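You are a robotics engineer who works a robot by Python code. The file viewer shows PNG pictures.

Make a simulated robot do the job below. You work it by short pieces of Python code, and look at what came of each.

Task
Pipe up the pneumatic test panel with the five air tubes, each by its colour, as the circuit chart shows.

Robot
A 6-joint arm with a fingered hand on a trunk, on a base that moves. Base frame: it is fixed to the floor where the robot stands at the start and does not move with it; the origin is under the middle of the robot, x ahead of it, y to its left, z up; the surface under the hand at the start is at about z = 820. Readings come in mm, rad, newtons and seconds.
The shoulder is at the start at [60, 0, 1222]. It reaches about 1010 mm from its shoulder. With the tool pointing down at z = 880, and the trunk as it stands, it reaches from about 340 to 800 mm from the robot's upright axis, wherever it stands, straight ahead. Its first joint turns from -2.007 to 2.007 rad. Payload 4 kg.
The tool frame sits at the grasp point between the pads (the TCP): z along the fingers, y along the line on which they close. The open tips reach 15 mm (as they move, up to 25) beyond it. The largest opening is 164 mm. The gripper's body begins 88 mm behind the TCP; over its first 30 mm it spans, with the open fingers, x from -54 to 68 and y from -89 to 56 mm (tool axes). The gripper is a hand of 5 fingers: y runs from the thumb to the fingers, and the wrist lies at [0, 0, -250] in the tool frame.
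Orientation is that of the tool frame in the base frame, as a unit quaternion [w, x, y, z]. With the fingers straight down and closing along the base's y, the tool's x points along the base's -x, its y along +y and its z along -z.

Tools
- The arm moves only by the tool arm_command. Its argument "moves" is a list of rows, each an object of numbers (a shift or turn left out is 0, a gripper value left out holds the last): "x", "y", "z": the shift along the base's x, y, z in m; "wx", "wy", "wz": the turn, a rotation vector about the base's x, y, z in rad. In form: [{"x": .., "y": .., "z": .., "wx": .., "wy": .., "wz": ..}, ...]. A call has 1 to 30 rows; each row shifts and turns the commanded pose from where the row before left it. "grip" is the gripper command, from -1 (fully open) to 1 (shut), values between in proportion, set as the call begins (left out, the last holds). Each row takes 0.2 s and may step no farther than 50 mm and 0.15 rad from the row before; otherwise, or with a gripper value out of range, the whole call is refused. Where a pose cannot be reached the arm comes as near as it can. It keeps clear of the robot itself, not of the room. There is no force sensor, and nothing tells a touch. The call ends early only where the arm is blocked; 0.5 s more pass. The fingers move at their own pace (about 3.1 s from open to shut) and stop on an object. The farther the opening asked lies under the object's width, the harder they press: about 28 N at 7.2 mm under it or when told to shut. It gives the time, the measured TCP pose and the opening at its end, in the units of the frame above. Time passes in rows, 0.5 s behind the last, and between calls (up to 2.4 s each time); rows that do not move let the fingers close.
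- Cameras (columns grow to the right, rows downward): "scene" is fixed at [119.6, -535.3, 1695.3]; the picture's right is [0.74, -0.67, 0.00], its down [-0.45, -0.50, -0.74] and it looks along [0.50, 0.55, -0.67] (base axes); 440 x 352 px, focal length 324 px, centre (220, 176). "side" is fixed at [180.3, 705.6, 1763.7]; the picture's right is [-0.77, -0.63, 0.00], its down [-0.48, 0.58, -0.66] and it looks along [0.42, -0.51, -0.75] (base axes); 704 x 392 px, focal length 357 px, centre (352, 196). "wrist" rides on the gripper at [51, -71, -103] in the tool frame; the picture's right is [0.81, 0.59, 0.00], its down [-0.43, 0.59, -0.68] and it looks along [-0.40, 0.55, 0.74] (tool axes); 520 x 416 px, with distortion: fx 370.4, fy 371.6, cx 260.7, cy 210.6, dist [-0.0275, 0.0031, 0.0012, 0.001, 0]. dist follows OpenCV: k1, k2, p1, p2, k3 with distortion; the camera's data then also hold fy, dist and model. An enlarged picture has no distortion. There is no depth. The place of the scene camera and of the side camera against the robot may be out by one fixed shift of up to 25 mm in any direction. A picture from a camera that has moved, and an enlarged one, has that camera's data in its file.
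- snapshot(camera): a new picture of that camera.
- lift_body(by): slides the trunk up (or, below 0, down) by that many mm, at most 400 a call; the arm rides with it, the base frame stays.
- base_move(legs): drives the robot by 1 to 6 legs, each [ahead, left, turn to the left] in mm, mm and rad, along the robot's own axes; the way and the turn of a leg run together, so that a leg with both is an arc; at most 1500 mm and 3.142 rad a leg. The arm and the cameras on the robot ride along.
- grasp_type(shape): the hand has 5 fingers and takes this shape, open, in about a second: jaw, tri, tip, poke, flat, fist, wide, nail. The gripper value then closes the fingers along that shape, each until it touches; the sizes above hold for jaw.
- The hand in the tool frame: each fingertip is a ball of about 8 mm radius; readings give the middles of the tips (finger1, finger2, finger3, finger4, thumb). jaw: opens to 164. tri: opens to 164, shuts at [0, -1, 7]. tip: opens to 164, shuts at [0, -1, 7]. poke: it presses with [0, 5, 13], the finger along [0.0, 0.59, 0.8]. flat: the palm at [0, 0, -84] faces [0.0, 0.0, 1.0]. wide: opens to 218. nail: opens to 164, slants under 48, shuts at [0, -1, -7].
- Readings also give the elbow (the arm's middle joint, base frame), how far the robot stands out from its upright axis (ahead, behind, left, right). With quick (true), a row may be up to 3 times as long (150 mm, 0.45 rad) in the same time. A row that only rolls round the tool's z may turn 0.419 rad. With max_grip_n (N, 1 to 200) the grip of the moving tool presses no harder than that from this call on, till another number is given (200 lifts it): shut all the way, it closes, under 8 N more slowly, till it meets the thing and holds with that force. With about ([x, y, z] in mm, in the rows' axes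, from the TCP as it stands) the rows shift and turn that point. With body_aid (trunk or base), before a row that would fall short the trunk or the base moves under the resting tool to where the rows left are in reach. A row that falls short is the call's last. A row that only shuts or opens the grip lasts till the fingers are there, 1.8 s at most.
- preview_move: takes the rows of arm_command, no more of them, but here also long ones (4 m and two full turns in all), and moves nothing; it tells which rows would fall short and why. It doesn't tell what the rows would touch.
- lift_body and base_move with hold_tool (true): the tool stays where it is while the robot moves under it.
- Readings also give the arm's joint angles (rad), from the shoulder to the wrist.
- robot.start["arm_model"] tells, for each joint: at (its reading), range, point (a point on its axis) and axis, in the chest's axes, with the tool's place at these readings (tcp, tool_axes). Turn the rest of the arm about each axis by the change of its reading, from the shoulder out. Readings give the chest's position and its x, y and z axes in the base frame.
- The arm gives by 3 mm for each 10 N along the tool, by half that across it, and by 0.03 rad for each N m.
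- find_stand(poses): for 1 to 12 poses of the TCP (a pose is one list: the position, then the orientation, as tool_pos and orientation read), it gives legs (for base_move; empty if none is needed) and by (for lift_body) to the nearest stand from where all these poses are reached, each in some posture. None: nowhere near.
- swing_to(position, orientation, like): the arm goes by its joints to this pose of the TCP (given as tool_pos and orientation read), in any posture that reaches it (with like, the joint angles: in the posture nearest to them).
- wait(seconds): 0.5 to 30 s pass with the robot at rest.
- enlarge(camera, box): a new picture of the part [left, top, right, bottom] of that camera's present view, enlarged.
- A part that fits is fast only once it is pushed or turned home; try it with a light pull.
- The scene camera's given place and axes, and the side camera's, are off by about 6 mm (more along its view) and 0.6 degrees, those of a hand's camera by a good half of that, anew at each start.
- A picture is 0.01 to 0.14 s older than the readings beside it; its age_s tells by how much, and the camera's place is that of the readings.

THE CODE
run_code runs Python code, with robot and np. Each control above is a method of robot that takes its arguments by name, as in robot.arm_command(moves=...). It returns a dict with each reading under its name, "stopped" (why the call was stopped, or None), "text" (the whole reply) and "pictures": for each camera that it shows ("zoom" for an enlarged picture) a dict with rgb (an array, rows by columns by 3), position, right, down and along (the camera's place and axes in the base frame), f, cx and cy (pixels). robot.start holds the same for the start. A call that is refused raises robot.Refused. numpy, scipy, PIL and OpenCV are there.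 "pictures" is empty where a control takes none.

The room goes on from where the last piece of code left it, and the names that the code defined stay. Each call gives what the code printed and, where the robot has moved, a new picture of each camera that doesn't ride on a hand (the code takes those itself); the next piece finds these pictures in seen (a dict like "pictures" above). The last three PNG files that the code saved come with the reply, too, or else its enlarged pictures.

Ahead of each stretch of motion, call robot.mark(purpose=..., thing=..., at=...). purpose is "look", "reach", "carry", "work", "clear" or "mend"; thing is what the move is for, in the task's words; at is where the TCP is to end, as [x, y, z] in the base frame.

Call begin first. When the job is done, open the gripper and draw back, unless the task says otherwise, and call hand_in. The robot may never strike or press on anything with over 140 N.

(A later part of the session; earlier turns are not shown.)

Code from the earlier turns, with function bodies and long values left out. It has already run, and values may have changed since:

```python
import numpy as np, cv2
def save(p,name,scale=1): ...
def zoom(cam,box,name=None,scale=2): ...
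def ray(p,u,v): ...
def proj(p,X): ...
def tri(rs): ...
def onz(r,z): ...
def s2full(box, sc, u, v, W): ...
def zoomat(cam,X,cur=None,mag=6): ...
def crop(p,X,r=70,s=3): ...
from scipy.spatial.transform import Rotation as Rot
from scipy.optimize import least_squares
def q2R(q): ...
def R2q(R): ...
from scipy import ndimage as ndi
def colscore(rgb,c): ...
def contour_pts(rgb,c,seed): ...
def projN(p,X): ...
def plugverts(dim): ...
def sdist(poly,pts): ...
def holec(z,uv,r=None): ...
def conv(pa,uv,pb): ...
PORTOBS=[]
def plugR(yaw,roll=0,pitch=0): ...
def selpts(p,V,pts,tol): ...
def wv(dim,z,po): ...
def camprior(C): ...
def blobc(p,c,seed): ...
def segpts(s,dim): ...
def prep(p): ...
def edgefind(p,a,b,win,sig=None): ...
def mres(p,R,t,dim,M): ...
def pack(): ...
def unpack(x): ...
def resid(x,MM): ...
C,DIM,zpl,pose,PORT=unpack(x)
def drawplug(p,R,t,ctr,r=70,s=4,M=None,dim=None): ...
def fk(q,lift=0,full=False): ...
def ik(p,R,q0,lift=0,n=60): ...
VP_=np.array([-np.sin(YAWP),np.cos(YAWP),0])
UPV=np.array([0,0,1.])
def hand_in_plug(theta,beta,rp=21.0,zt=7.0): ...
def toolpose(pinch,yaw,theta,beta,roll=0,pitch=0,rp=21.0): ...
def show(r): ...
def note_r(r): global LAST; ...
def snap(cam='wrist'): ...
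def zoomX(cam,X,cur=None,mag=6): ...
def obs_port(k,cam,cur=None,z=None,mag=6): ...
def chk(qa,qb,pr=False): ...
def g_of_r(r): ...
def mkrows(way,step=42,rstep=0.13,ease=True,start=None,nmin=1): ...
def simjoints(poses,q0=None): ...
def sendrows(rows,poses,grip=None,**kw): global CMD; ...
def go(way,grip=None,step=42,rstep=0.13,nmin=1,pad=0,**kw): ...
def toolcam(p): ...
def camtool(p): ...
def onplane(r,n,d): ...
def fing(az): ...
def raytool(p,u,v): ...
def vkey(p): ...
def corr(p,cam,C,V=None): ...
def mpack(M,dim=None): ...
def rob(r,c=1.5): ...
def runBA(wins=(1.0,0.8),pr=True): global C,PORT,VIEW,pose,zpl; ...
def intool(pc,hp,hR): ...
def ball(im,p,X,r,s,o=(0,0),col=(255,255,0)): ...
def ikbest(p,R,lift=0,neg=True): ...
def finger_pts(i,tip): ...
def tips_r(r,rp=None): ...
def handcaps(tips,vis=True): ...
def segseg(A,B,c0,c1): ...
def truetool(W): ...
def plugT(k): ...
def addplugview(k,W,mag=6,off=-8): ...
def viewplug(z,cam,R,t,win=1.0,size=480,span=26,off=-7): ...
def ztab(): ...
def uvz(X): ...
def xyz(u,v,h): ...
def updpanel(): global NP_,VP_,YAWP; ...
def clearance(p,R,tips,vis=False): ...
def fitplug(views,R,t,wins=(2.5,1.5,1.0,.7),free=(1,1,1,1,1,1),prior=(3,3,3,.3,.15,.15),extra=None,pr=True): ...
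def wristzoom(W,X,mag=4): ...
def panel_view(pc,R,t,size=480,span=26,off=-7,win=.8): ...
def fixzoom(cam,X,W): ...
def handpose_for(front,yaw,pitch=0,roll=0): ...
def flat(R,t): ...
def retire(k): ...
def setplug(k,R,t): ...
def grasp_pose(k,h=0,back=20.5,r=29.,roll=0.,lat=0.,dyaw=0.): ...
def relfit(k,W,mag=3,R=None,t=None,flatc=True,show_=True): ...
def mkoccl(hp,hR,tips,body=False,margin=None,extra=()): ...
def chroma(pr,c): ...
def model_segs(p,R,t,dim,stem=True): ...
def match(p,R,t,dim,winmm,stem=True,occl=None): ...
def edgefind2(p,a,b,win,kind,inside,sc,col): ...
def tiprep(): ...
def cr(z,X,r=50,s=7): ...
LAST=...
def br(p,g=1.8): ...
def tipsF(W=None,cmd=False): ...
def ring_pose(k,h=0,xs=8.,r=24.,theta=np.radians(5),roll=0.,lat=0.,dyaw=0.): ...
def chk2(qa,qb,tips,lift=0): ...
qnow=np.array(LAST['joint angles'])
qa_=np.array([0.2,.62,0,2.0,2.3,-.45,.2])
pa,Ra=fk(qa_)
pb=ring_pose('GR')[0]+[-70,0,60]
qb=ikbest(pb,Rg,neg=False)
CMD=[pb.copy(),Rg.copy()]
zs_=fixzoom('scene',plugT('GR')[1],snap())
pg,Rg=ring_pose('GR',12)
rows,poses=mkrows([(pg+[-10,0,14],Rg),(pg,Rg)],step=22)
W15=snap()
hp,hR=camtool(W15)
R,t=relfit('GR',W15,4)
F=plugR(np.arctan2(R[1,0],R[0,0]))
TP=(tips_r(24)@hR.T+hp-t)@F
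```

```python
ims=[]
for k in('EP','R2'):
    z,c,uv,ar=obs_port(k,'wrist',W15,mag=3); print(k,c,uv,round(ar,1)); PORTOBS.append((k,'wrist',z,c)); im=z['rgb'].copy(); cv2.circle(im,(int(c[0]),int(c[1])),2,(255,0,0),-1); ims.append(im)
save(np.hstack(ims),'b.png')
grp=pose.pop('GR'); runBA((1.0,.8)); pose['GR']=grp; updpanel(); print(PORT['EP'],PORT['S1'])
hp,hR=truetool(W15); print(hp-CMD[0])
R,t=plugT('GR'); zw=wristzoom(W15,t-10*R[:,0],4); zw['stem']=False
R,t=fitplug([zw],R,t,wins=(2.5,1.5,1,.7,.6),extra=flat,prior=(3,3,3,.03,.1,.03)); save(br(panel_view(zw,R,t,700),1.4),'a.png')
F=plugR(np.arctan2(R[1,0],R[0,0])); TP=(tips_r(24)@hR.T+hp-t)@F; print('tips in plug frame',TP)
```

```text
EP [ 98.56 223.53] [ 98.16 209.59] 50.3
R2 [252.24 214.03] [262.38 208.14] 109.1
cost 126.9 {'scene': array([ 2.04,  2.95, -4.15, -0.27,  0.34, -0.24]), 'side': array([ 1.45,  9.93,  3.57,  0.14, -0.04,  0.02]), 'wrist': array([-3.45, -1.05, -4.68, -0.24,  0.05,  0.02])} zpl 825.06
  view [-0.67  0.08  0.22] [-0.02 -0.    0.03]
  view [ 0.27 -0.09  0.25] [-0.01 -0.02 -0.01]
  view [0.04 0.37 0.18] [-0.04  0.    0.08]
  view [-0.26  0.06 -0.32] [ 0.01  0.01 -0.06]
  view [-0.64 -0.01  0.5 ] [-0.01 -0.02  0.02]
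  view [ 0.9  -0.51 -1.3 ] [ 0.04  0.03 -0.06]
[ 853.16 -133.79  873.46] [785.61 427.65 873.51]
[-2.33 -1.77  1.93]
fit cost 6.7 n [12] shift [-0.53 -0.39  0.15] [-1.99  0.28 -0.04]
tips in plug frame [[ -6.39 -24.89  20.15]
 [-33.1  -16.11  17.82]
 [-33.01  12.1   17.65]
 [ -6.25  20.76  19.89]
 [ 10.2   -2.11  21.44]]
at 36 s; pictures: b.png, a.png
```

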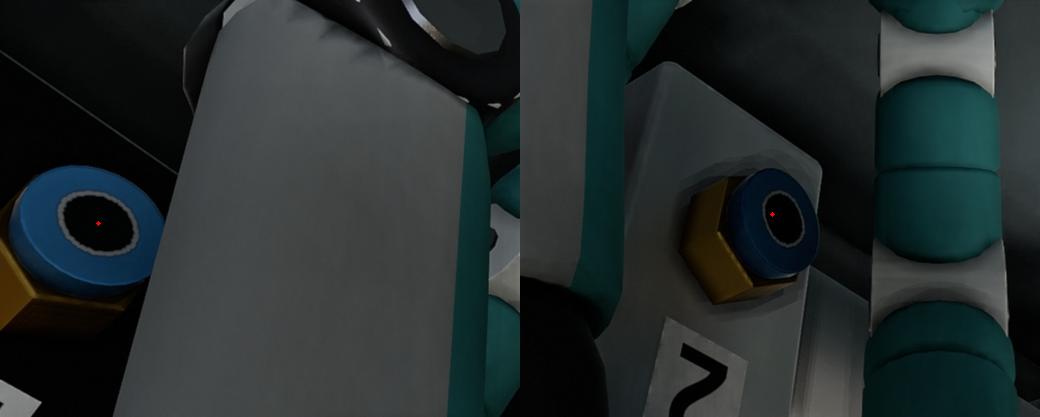

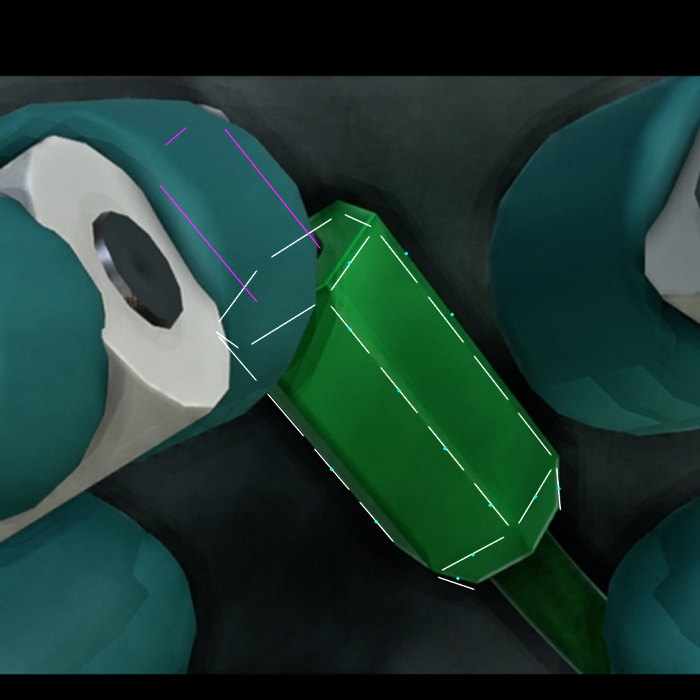

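```python
def portfit(z,pc,X,uv0=None,occl=None,rad=3.55):
    """2-d shift of the projected hole rim (dark to light going out)"""
    a=np.linspace(0,2*np.pi,40,endpoint=False); Q=X+rad*(np.cos(a)[:,None]*VP_+np.sin(a)[:,None]*UPV)
    c0=projN(pc,X); E=projN(pc,Q)-c0; T=np.roll(E,-1,0)-np.roll(E,1,0); N=np.c_[T[:,1],-T[:,0]]; N/=np.linalg.norm(N,axis=1)[:,None]; N*=np.sign((N*E).sum(1))[:,None]
    sc=pc['f']/np.linalg.norm(X-pc['position']); im=prep(z).mean(2); c=np.array(c0 if uv0 is None else uv0,float); ok0=np.array([occl is None or not occl(pc,[q]) for q in Q]); s=1.
    if ok0.sum()<8: return None,0,0
    if uv0 is None:
        best=None; g=cv2.GaussianBlur(im,(0,0),max(.7,.15*sc)); rr=np.arange(-4*sc,4*sc,max(1,.2*sc))
        DX,DY=np.meshgrid(rr,rr); S=0
        smp=lambda P:cv2.remap(g,(DX+P[0]-.5).astype(np.float32),(DY+P[1]-.5).astype(np.float32),cv2.INTER_LINEAR)
        for e in E[ok0]: S=S+np.clip(smp(c0+e*1.1)-smp(c0+e*.8),-20,40)-.3*smp(c0+e*.5)
        i=np.unravel_index(S.argmax(),S.shape); c=c0+[DX[i],DY[i]]
    for win in(.8,.5,.4):
        ts=np.arange(-max(win*sc,2),max(win*sc,2)+.01,.25); P=c+s*E[:,None]+N[:,None]*ts[None,:,None]-.5
        pr=cv2.remap(im,P[...,0].astype(np.float32),P[...,1].astype(np.float32),cv2.INTER_CUBIC); g=ndi.gaussian_filter1d(pr,max(2,.3*sc),axis=1,order=1)
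        i=g.argmax(1); d=ts[i]; ok=ok0&(i>0)&(i<len(ts)-1)&(g.max(1)>.25*np.median(g.max(1)[ok0]))
        if ok.sum()<8: return None,0,0
        A=np.c_[N,(N*E).sum(1)][ok]
        x=least_squares(lambda x:np.r_[rob((A@x-d[ok])/max(.4,.06*sc)),(s+x[2]-1)/.05],np.zeros(3)).x; c=c+x[:2]; s+=x[2]
    return c,s,int(ok.sum())
for i,(k,cam,z,c) in enumerate(PORTOBS):
    if cam=='wrist':
        c2,s,n=portfit(z,corr(z,cam,C),PORT[k]); print(k,c,c2,round(s,3),n); PORTOBS[i]=(k,cam,z,c2)
grp=pose.pop('GR'); runBA((1.0,.8)); pose['GR']=grp; updpanel(); print(PORT['EP'],PORT['S1'])
hp,hR=truetool(W15); print(hp-CMD[0])
R,t=plugT('GR'); zw=wristzoom(W15,t-10*R[:,0],4); zw['stem']=False
R,t=fitplug([zw],R,t,wins=(2.5,1.5,1,.7,.6),prior=(3,3,3,.03,.01,.03)); save(br(panel_view(zw,R,t,700),1.4),'a.png')
F=plugR(np.arctan2(R[1,0],R[0,0])); TP=(tips_r(24)@hR.T+hp-t)@F; print('tips in plug frame',TP)
```

```text
S1 [322.61 254.61] [322.64 254.59] 0.931 40
S2 [225.8  190.48] [225.8  190.44] 0.933 40
VP [325.44 256.32] [325.5 256.3] 0.941 40
VA [212.58 181.94] [212.62 181.95] 0.939 40
VB [ 92.51 102.53] [ 92.57 102.51] 0.947 40
S1 [255.8  210.33] [255.88 210.34] 0.929 40
S2 [258.71 211.58] [258.75 211.53] 0.932 40
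VP [259.37 210.09] [259.43 210.08] 0.943 40
VA [260.69 214.6 ] [260.78 214.59] 0.943 40
VB [259.38 212.41] [259.38 212.34] 0.944 40
UP [255.89 240.37] [255.92 240.3 ] 0.98 40
EP [ 98.56 223.53] [ 99.36 223.27] 1.008 40
R2 [252.24 214.03] [263.93 218.54] 1.01 40
cost 120.7 {'scene': array([ 0.21,  2.66, -3.41, -0.26,  0.4 , -0.18]), 'side': array([ 0.23, 10.04,  3.98,  0.15,  0.03,  0.09]), 'wrist': array([-3.16, -0.59, -4.25, -0.26,  0.02,  0.1 ])} zpl 825.72
  view [-0.59  0.03  0.09] [-0.01 -0.01  0.02]
  view [ 0.31 -0.24  0.02] [ 0.   -0.03 -0.02]
  view [ 0.07  0.21 -0.1 ] [-0.01  0.02  0.05]
  view [ 0.12  0.32 -0.92] [-0.01  0.03 -0.06]
  view [-0.14  0.28  0.3 ] [-0.02  0.    0.01]
  view [-0.1  -0.67  0.17] [ 0.01 -0.    0.02]
[ 852.17 -133.59  874.12] [785.54 427.47 874.14]
[-0.93 -1.7   0.76]
fit cost 9.0 n [14] shift [ 1.51 -0.73  2.84] [-3.24 -0.11 -1.23]
tips in plug frame [[ -8.   -23.02  15.53]
 [-34.88 -14.76  13.21]
 [-35.34  13.45  13.05]
 [ -8.75  22.62  15.26]
 [  8.14   0.08  16.8 ]]
at 36 s; pictures: a.png
```

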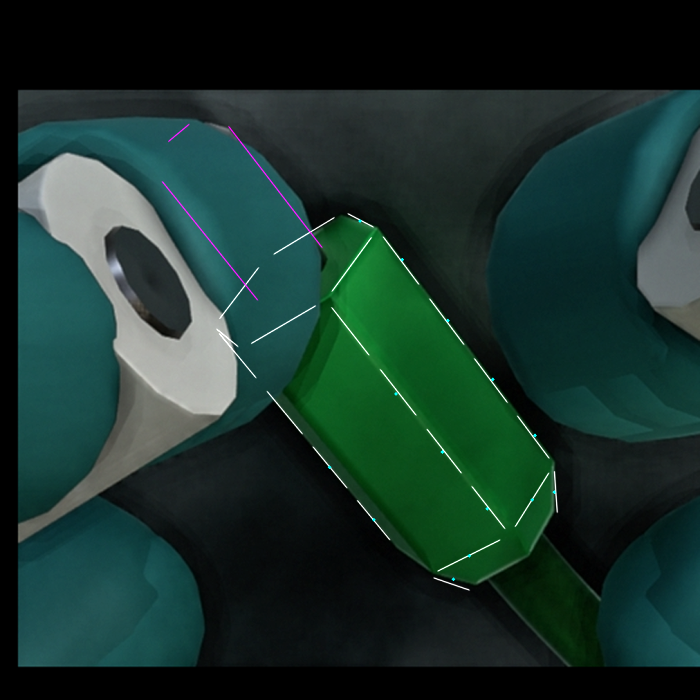

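```python
tg=CMD[0]+F@[-0.7,0.6,-12.6]
robot.mark(purpose='mend',thing='green tube, right plug',at=[float(v) for v in tg])
r=go([(tg,CMD[1])],step=5); tiprep()
def look(X,mag=4,g=1.6,rs=55):
    W=snap(); zw=wristzoom(W,X,mag); zs=fixzoom('scene',X,W); zd=fixzoom('side',X,W)
    a=cv2.resize(br(zw,g),(875,700),interpolation=cv2.INTER_CUBIC)
    b=cv2.resize(br(crop(zs,X,rs*2,3)[0],g),(700,700),interpolation=cv2.INTER_CUBIC); c=cv2.resize(br(crop(zd,X,rs*2,3)[0],g),(700,700),interpolation=cv2.INTER_CUBIC)
    save(a,'a.png'); save(np.hstack([b,c]),'b.png'); return W,zw,zs,zd
R,t=plugT('GR'); W16,zw,zs_,zd_=look(t-14*R[:,0]+[0,0,4])
```

```text
t 37.0 pos [796.3, -82.6, 839.2] q [-0.001, -0.017, 0.999, -0.045] w 32.2 stopped None
 joints [0.194, 1.073, 0.0, 1.311, -0.131, 0.744, -1.702] base [114.1, 58.9, -0.001] trunk [-750.0, 240.0]
 tips [[22.8, -7.1, 7.1], [14.3, 19.3, 7.7], [-14.3, 19.0, 7.1], [-22.7, -7.5, 6.8], [0.0, -24.2, 6.1]]
 err [ 0.3  -1.04  2.22] [-0.16  0.2  -0.33]
 r,lat,z: [(23.9, 0.3, 7.1), (24.0, -0.2, 7.7), (23.8, 0.4, 7.1), (23.9, 0.1, 6.8), (24.2, 0.0, 6.1)]
at 37 s; pictures: scene, side, a.png, b.png
```

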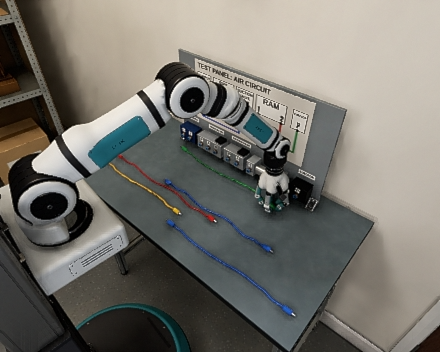

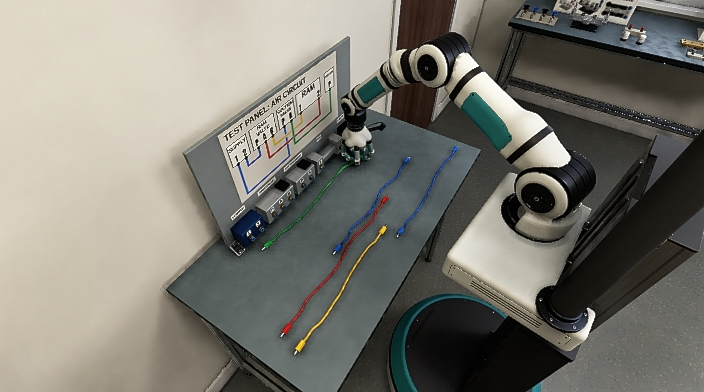

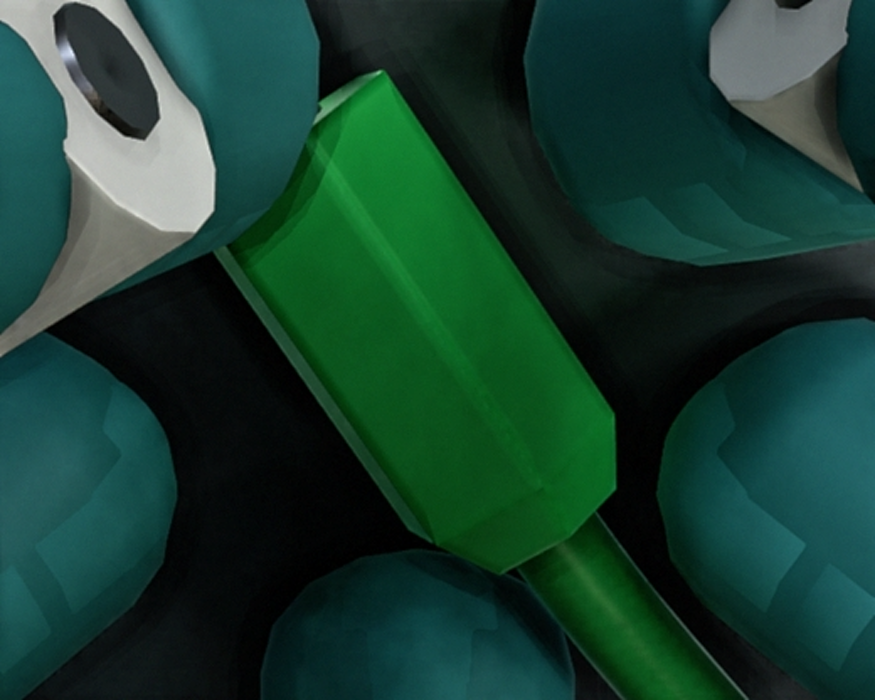

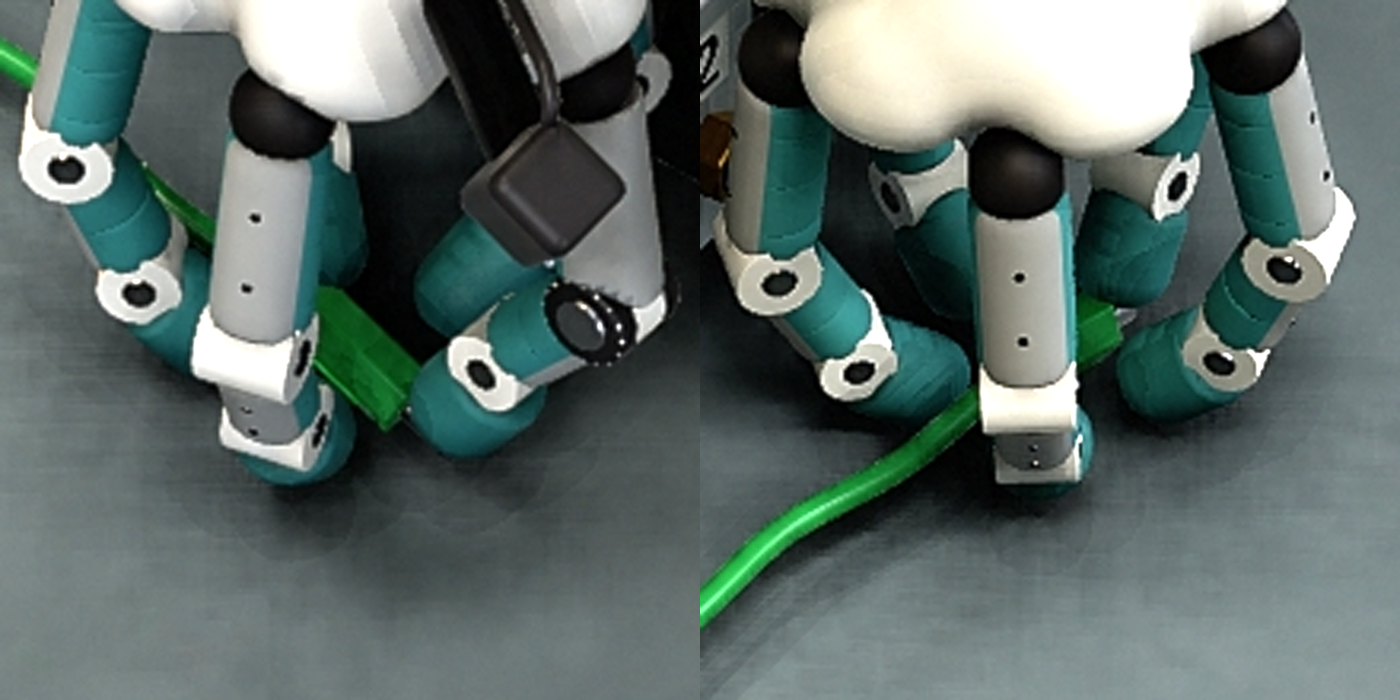

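```python
hp,hR=camtool(W16); R,t=plugT('GR'); zw['stem']=False; zs_['stem']=False; zd_['stem']=False
R0=R@Rot.from_rotvec([0,np.radians(15),0]).as_matrix()
R1_,t1=fitplug([zw],R0,t+1.5*R[:,0]+[0,0,-.2],wins=(3,2,1.5,1,.7,.6),prior=(3,3,1,.1,.1,.05))
print(t1-t,np.degrees(Rot.from_matrix(R1_).as_euler('ZYX')))
print('tips in plug frame',(np.array(LAST['fingertips'])@hR.T+hp-t1)@R1_)
save(np.hstack([br(panel_view(z,R1_,t1,500,span=30),1.5) for z in(zw,zs_,zd_)]),'a.png')
```

```text
fit cost 4.8 n [17] shift [-1.2   0.98 -1.26] [ 3.56 -0.82 -0.02]
[ 0.97 -0.03 -0.89] [-87.78  14.18   3.55]
tips in plug frame [[ -9.71 -22.88   7.07]
 [-34.37 -14.86  -2.79]
 [-34.12  13.72  -3.98]
 [ -9.17  22.55   4.53]
 [  6.22   0.21  12.19]]
at 37 s; pictures: a.png
```

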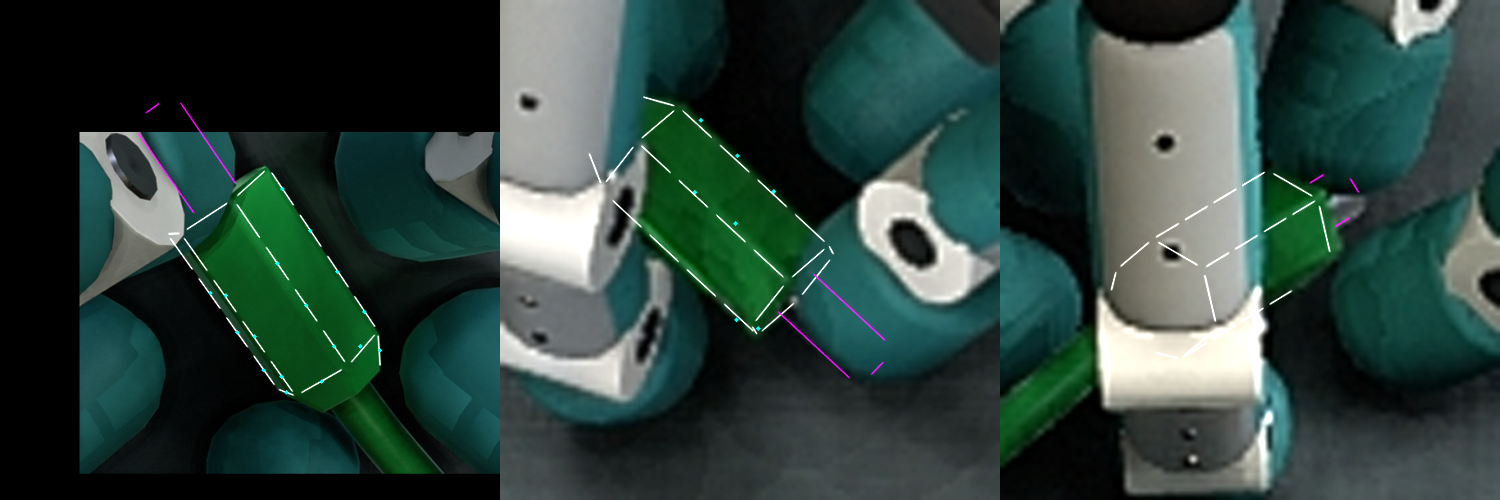

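```python
robot.mark(purpose='mend',thing='green tube, right plug',at=[float(v) for v in CMD[0]])
r=note_r(robot.arm_command(moves=[{'x':0.0}]*3,grip=1.0,max_grip_n=4)); tiprep()
R,t=plugT('GR'); W17,zw,zs_,zd_=look(t-14*R[:,0]+[0,0,6])
```

```text
t 38.5 pos [797.3, -82.1, 838.6] q [0.002, -0.021, 0.999, -0.045] w 22.9 stopped None
 joints [0.194, 1.068, 0.0, 1.319, -0.129, 0.733, -1.71] base [114.1, 59.0, -0.001] trunk [-750.0, 240.0]
 tips [[15.0, -5.7, 7.2], [10.4, 13.2, 6.5], [-9.3, 11.5, 8.1], [-11.6, -3.5, 6.6], [-0.2, -25.7, 5.9]]
 r,lat,z: [(16.0, -0.8, 7.2), (16.8, -0.7, 6.5), (14.8, 0.8, 8.1), (12.1, -0.3, 6.6), (25.7, -0.2, 5.9)]
at 39 s; pictures: scene, side, a.png, b.png
```

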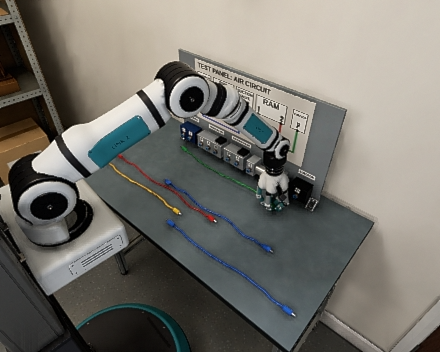

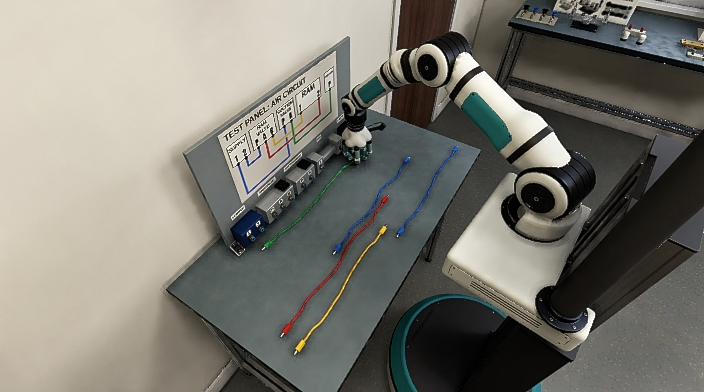

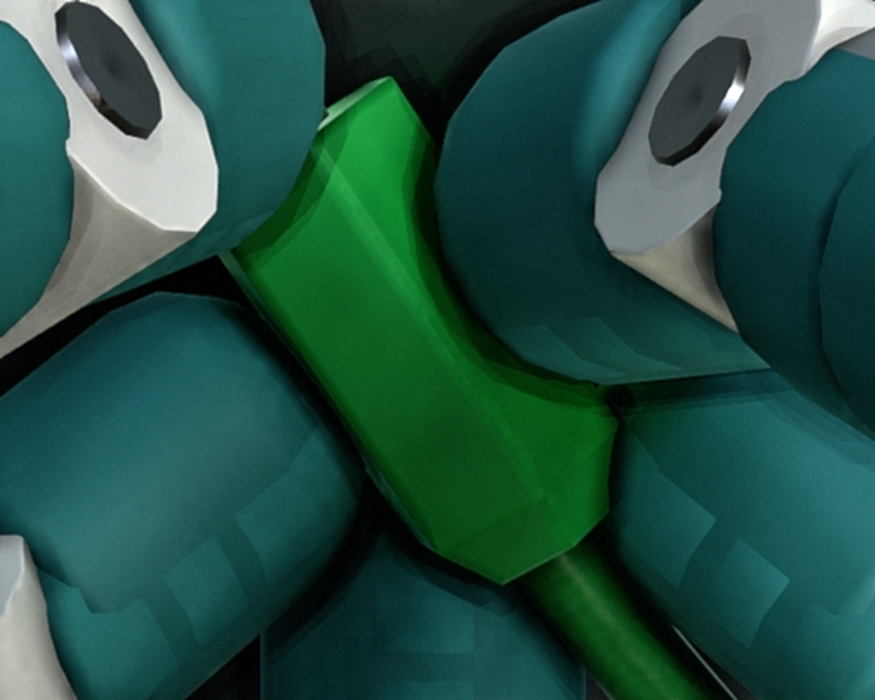

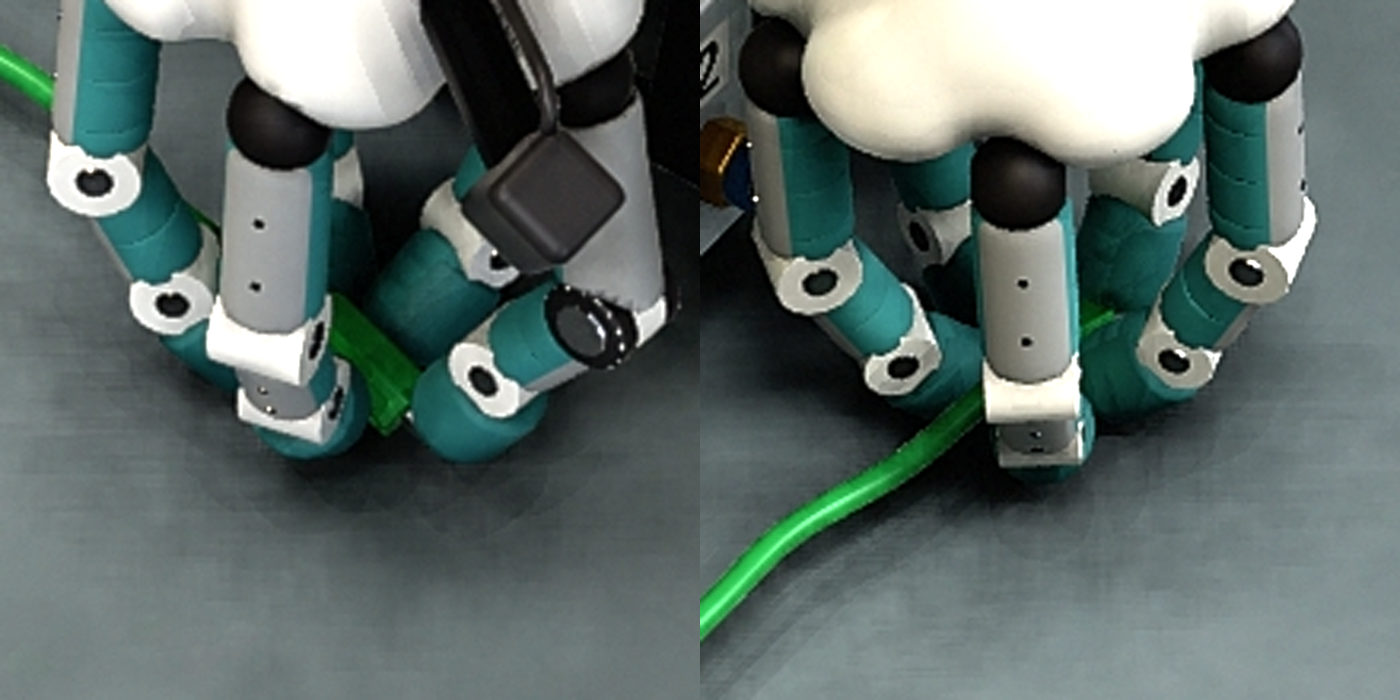

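```python
tg=CMD[0]+[0,0,9]
robot.mark(purpose='mend',thing='green tube, right plug',at=[float(v) for v in tg])
r=go([(tg,CMD[1])],step=1.8); tiprep()
W18,zw,zs_,zd_=look(t-14*R[:,0]+[0,0,13])
```

```text
t 40.2 pos [796.5, -82.3, 847.3] q [0.002, -0.021, 0.999, -0.042] w 21.9 stopped None
 joints [0.195, 1.049, 0.0, 1.332, -0.122, 0.74, -1.717] base [114.1, 58.9, -0.001] trunk [-750.0, 240.0]
 tips [[15.0, -5.7, 7.2], [10.6, 13.1, 6.5], [-9.3, 11.5, 8.1], [-11.6, -3.5, 6.6], [-0.3, -25.5, 6.9]]
 err [ 0.5  -0.74  1.32] [ 0.19 -0.12  0.14]
 r,lat,z: [(16.0, -0.8, 7.2), (16.8, -0.9, 6.5), (14.8, 0.8, 8.1), (12.1, -0.3, 6.6), (25.5, -0.3, 6.9)]
at 40 s; pictures: scene, side, a.png, b.png
```

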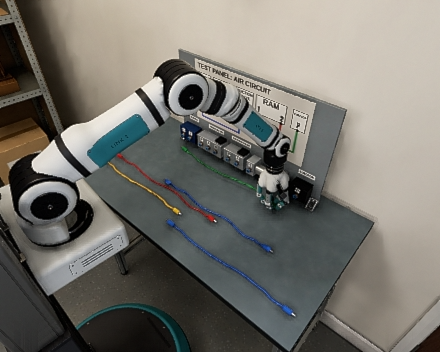

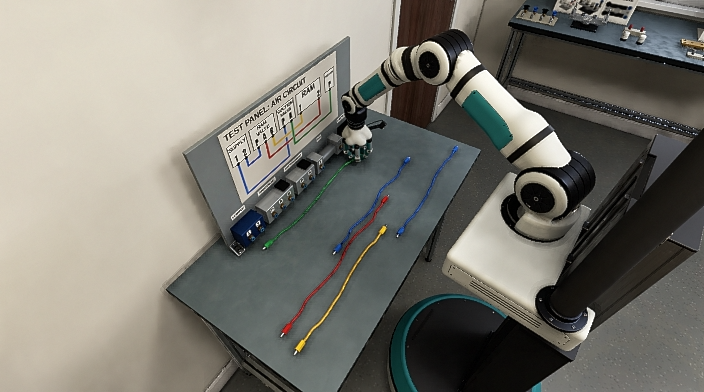

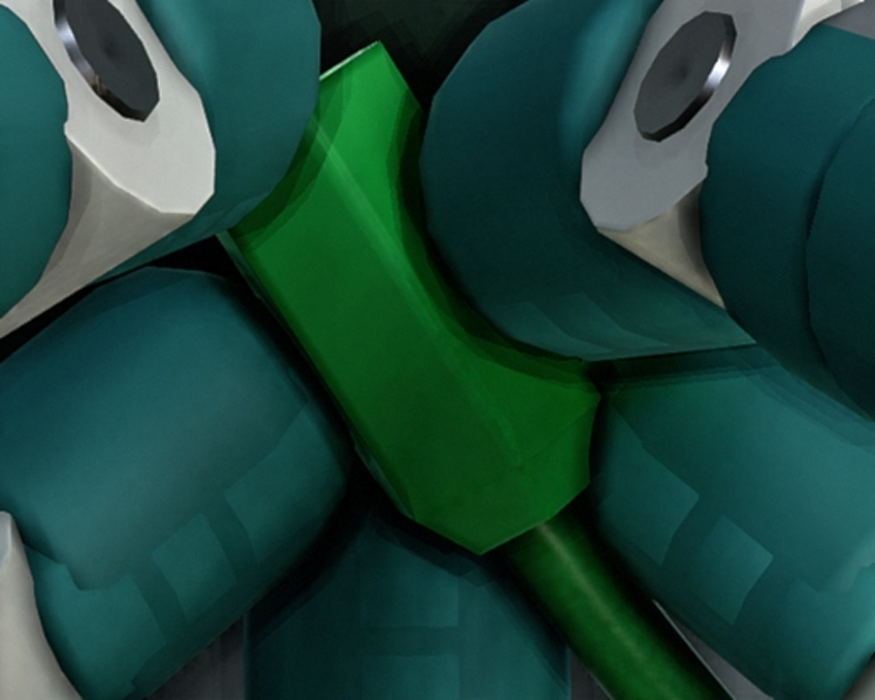

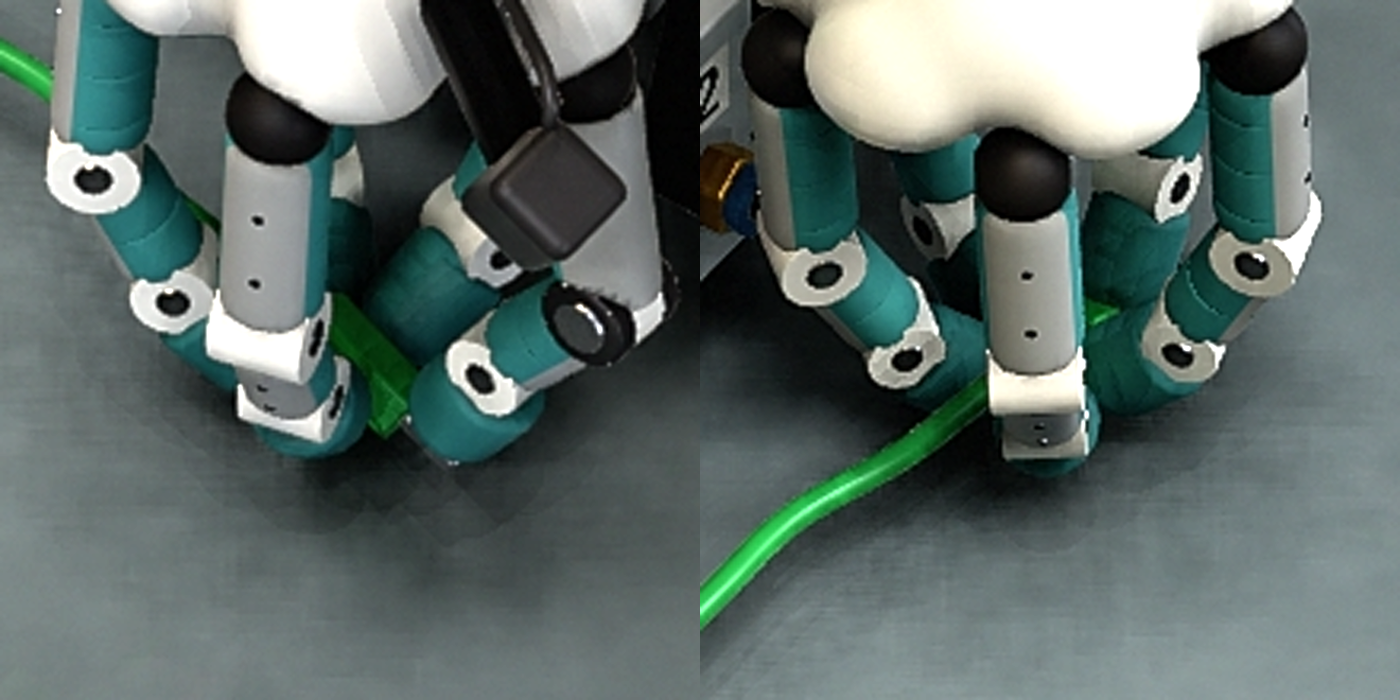

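```python
tg=CMD[0]+[0,0,6]
robot.mark(purpose='mend',thing='green tube, right plug',at=[float(v) for v in tg])
r=go([(tg,CMD[1])],step=2,grip=1.0,max_grip_n=200,pad=2); tiprep()
W19,zw,zs_,zd_=look(t-14*R[:,0]+[0,0,17])
```

```text
t 41.7 pos [795.5, -81.4, 851.9] q [0.002, -0.021, 0.999, -0.042] w 20.6 stopped None
 joints [0.195, 1.04, 0.0, 1.333, -0.122, 0.747, -1.717] base [114.1, 59.0, -0.001] trunk [-750.0, 240.0]
 tips [[11.1, -5.2, 5.4], [9.4, 8.3, 4.5], [-7.7, 6.3, 6.0], [-10.0, -5.2, 4.5], [0.5, -9.4, -0.5]]
 err [-0.5   0.16 -0.08] [ 0.19 -0.12  0.14]
 r,lat,z: [(12.2, -1.5, 5.4), (12.2, -2.7, 4.5), (9.6, 2.5, 6.0), (11.1, 1.9, 4.5), (9.4, 0.5, -0.5)]
at 42 s; pictures: scene, side, a.png, b.png
```

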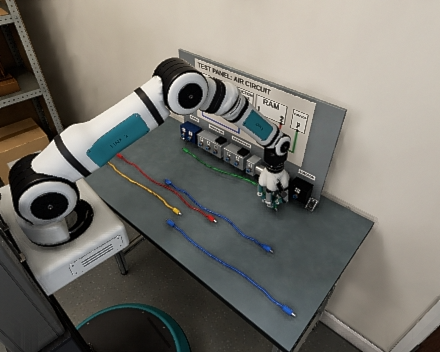

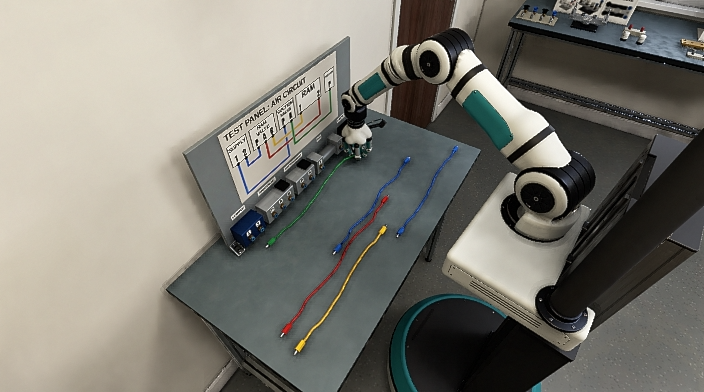

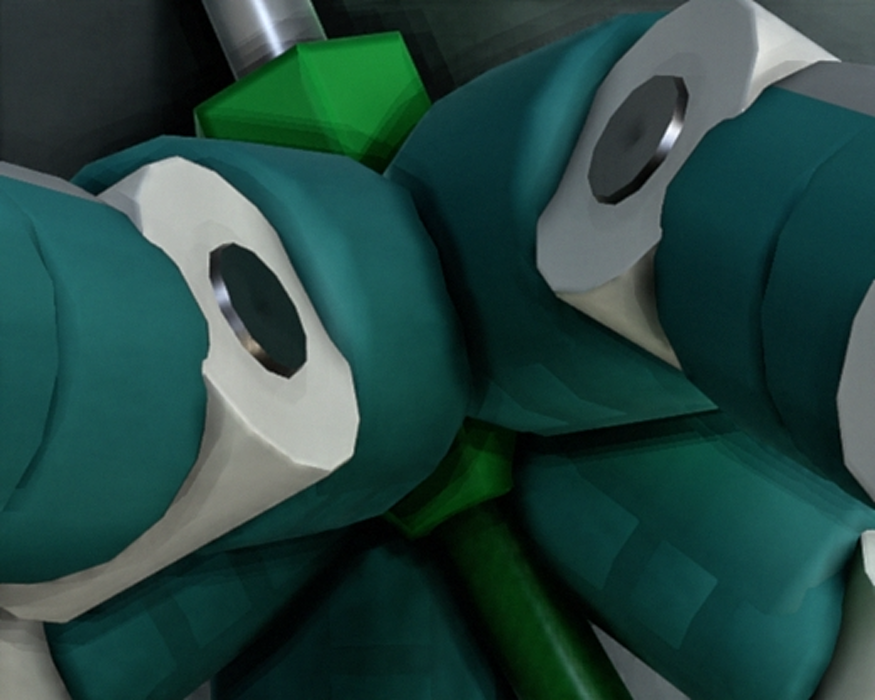

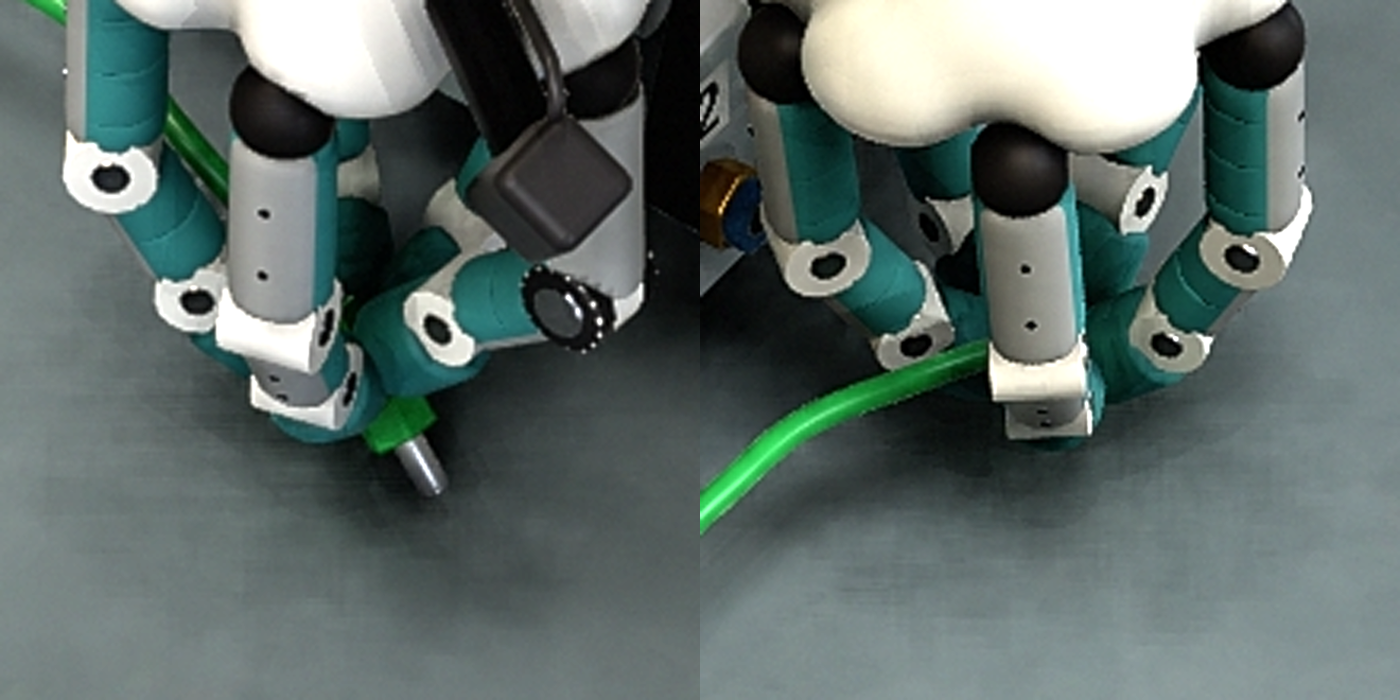

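```python
hp,hR=camtool(W19); R,t=plugT('GR')
zw=wristzoom(W19,t+[0,0,8],4); save(br(zw,1.5),'b.png',2)
# stem tip centre and front face centre, read off the scene crop and the wrist view
X0=t-14*R[:,0]+[0,0,17]; u0,v0=proj(zs_,X0); o=np.array([round(u0)-110,round(v0)-110])
sc700=700/220
rt=ray(zs_,*(o+np.array([433,490])/sc700)); rb=ray(zs_,*(o+np.array([409,440])/sc700))
n=F[:,1]; d=hp@n
Tp=onplane(rt,n,d); Bs=onplane(rb,n,d); print(Tp,Bs,Tp-Bs,ztab())
a=(Tp-Bs)/np.linalg.norm(Tp-Bs); pitch=np.arcsin(-a[2]); print(np.degrees(pitch))
R0=plugR(pose['GR'][2],0,pitch); t0=Tp-12.9*R0[:,0]
R1_,t1=fitplug([zw,zs_],R0,t0,wins=(3,2,1.5,1,.7,.6),prior=(3,3,3,.2,.2,.1))
print(t1,np.degrees(Rot.from_matrix(R1_).as_euler('ZYX')),'tip',t1+12.9*R1_[:,0])
print('tips in plug frame',(np.array(LAST['fingertips'])@hR.T+hp-t1)@R1_)
save(np.hstack([br(panel_view(z,R1_,t1,700,span=26),1.5) for z in(zw,zs_)]),'a.png')
```

```text
[ 797.07 -107.14  820.55] [796.94 -99.98 828.87] [ 0.13 -7.16 -8.33] 819.2669247621227
49.31448195524764
fit cost 3.0 n [11, 11] shift [ 0.53  1.23 -3.5 ] [-0.3  -6.65 -0.38]
[797.84 -97.63 828.85] [-88.22  42.66  -0.66] tip [ 798.13 -107.11  820.11]
tips in plug frame [[-19.84 -11.83   6.4 ]
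 [-29.62 -10.18  -2.96]
 [-27.33   6.94  -2.41]
 [-20.7    9.26   7.1 ]
 [-21.47  -1.28  13.53]]
at 42 s; pictures: b.png, a.png
```

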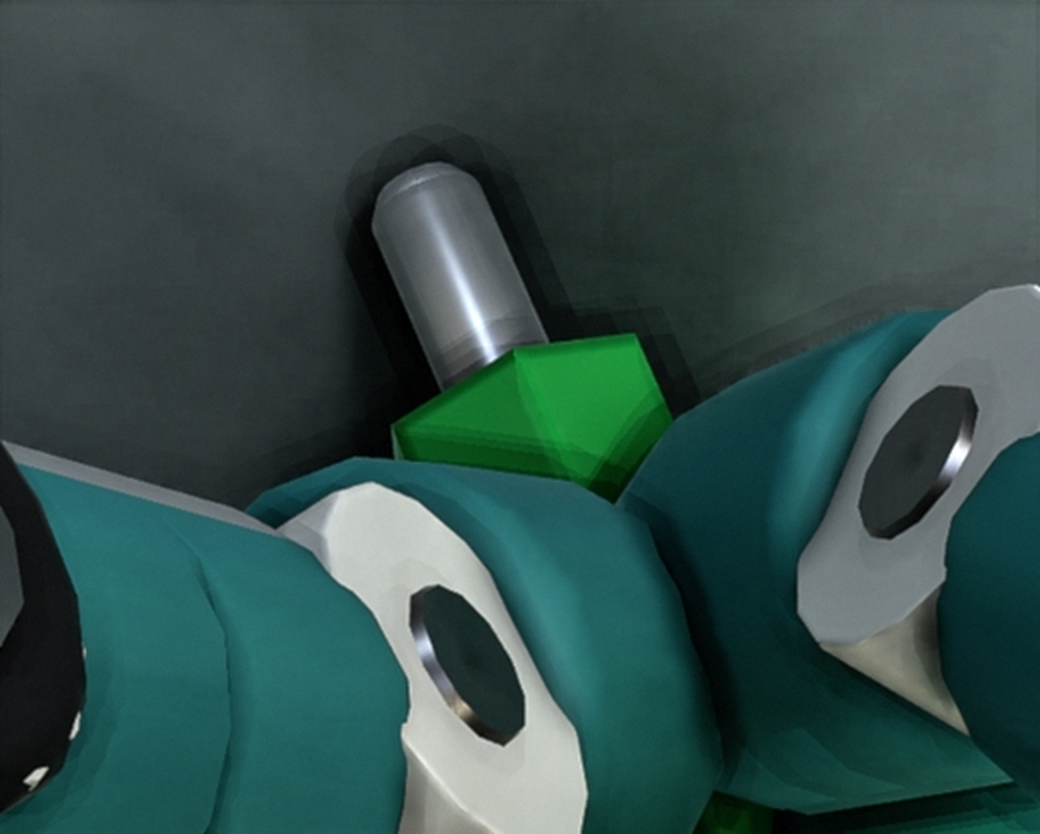

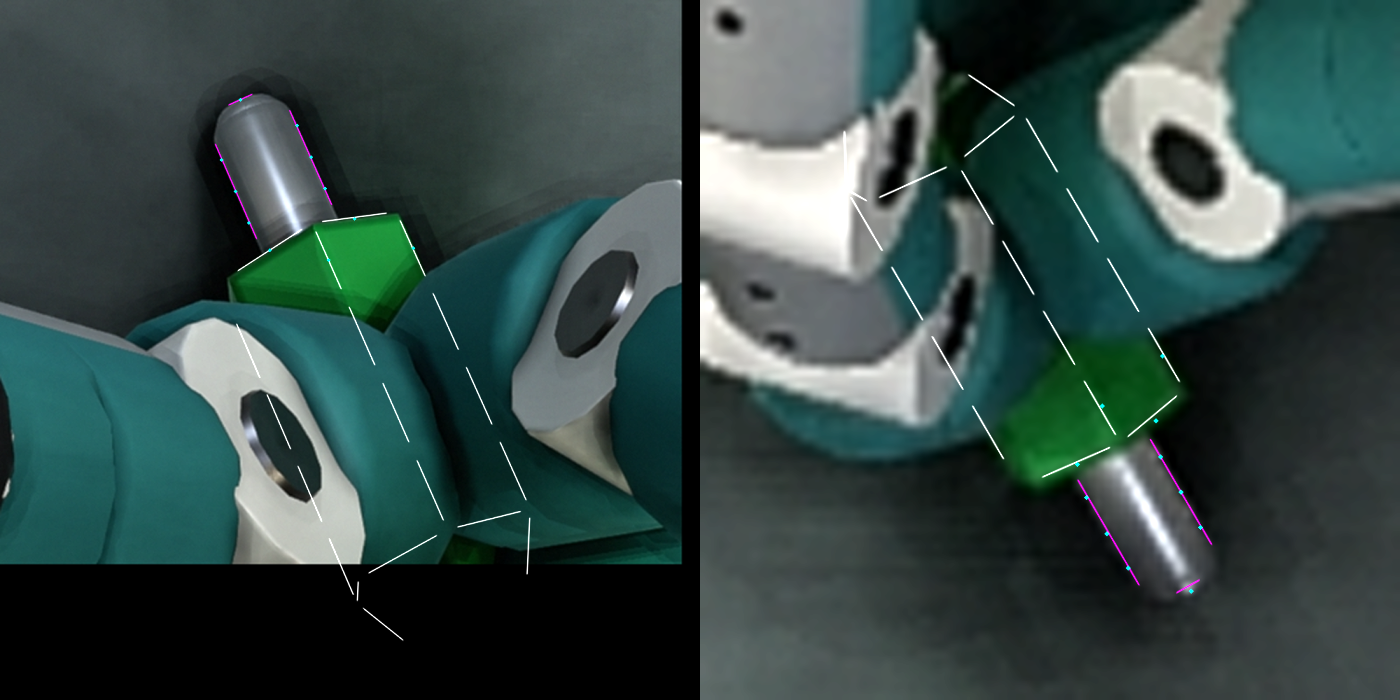

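```python
HELD=dict(R=hR.T@R1_,t=hR.T@(t1-hp))
tg=CMD[0]+[-6,0,18]
robot.mark(purpose='carry',thing='green tube to Ejector P',at=[float(v) for v in tg])
r=go([(tg,CMD[1])],step=7); tiprep()
def heldfit(cams=('scene','side'),wins=(3,2,1.5,1,.7,.6),upd=True,pr=True,mag=4,prior=(3,3,3,.2,.15,.15)):
    W=snap(); hp,hR=camtool(W); R,t=hR@HELD['R'],hR@HELD['t']+hp
    V=[wristzoom(W,t+2*R[:,0],mag)]+[fixzoom(c,t,W) for c in cams]
    R2,t2=fitplug(V,R,t,wins=wins,prior=prior)
    Rh,th=hR.T@R2,hR.T@(t2-hp)
    print('in hand: front',th,'axis',Rh[:,0],'theta_rel',round(np.degrees(np.arcsin(Rh[2,0])),1),'tip moved',th+12.9*Rh[:,0]-HELD['t']-12.9*HELD['R'][:,0])
    if upd: HELD.update(R=Rh,t=th)
    if pr: save(np.hstack([br(panel_view(z,R2,t2,500,span=28,off=-3),1.5) for z in V]),'a.png')
    return W,V,R2,t2
W20,V,R2_,t2=heldfit()
```

```text
t 42.8 pos [790.7, -83.2, 869.7] q [0.002, -0.021, 0.999, -0.042] w 20.6 stopped None
 joints [0.197, 0.99, 0.0, 1.377, -0.12, 0.754, -1.723] base [114.1, 58.9, -0.001] trunk [-750.0, 240.0]
 tips [[11.1, -5.2, 5.4], [9.4, 8.3, 4.5], [-7.7, 6.3, 6.0], [-10.0, -5.2, 4.5], [0.5, -9.4, -0.5]]
 err [ 0.7  -1.64 -0.28] [ 0.19 -0.12  0.14]
 r,lat,z: [(12.2, -1.5, 5.4), (12.2, -2.7, 4.5), (9.6, 2.5, 6.0), (11.1, 1.9, 4.5), (9.4, 0.5, -0.5)]
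fit cost 1.9 n [11, 11, 0] shift [-0.79 -0.59  1.58] [ 0.12 -0.07 -0.13]
in hand: front [  0.09 -14.52  22.82] axis [ 0.01 -0.68  0.74] theta_rel 47.5 tip moved [ 0.63 -0.65 -1.68]
at 43 s; pictures: scene, side, a.png
```

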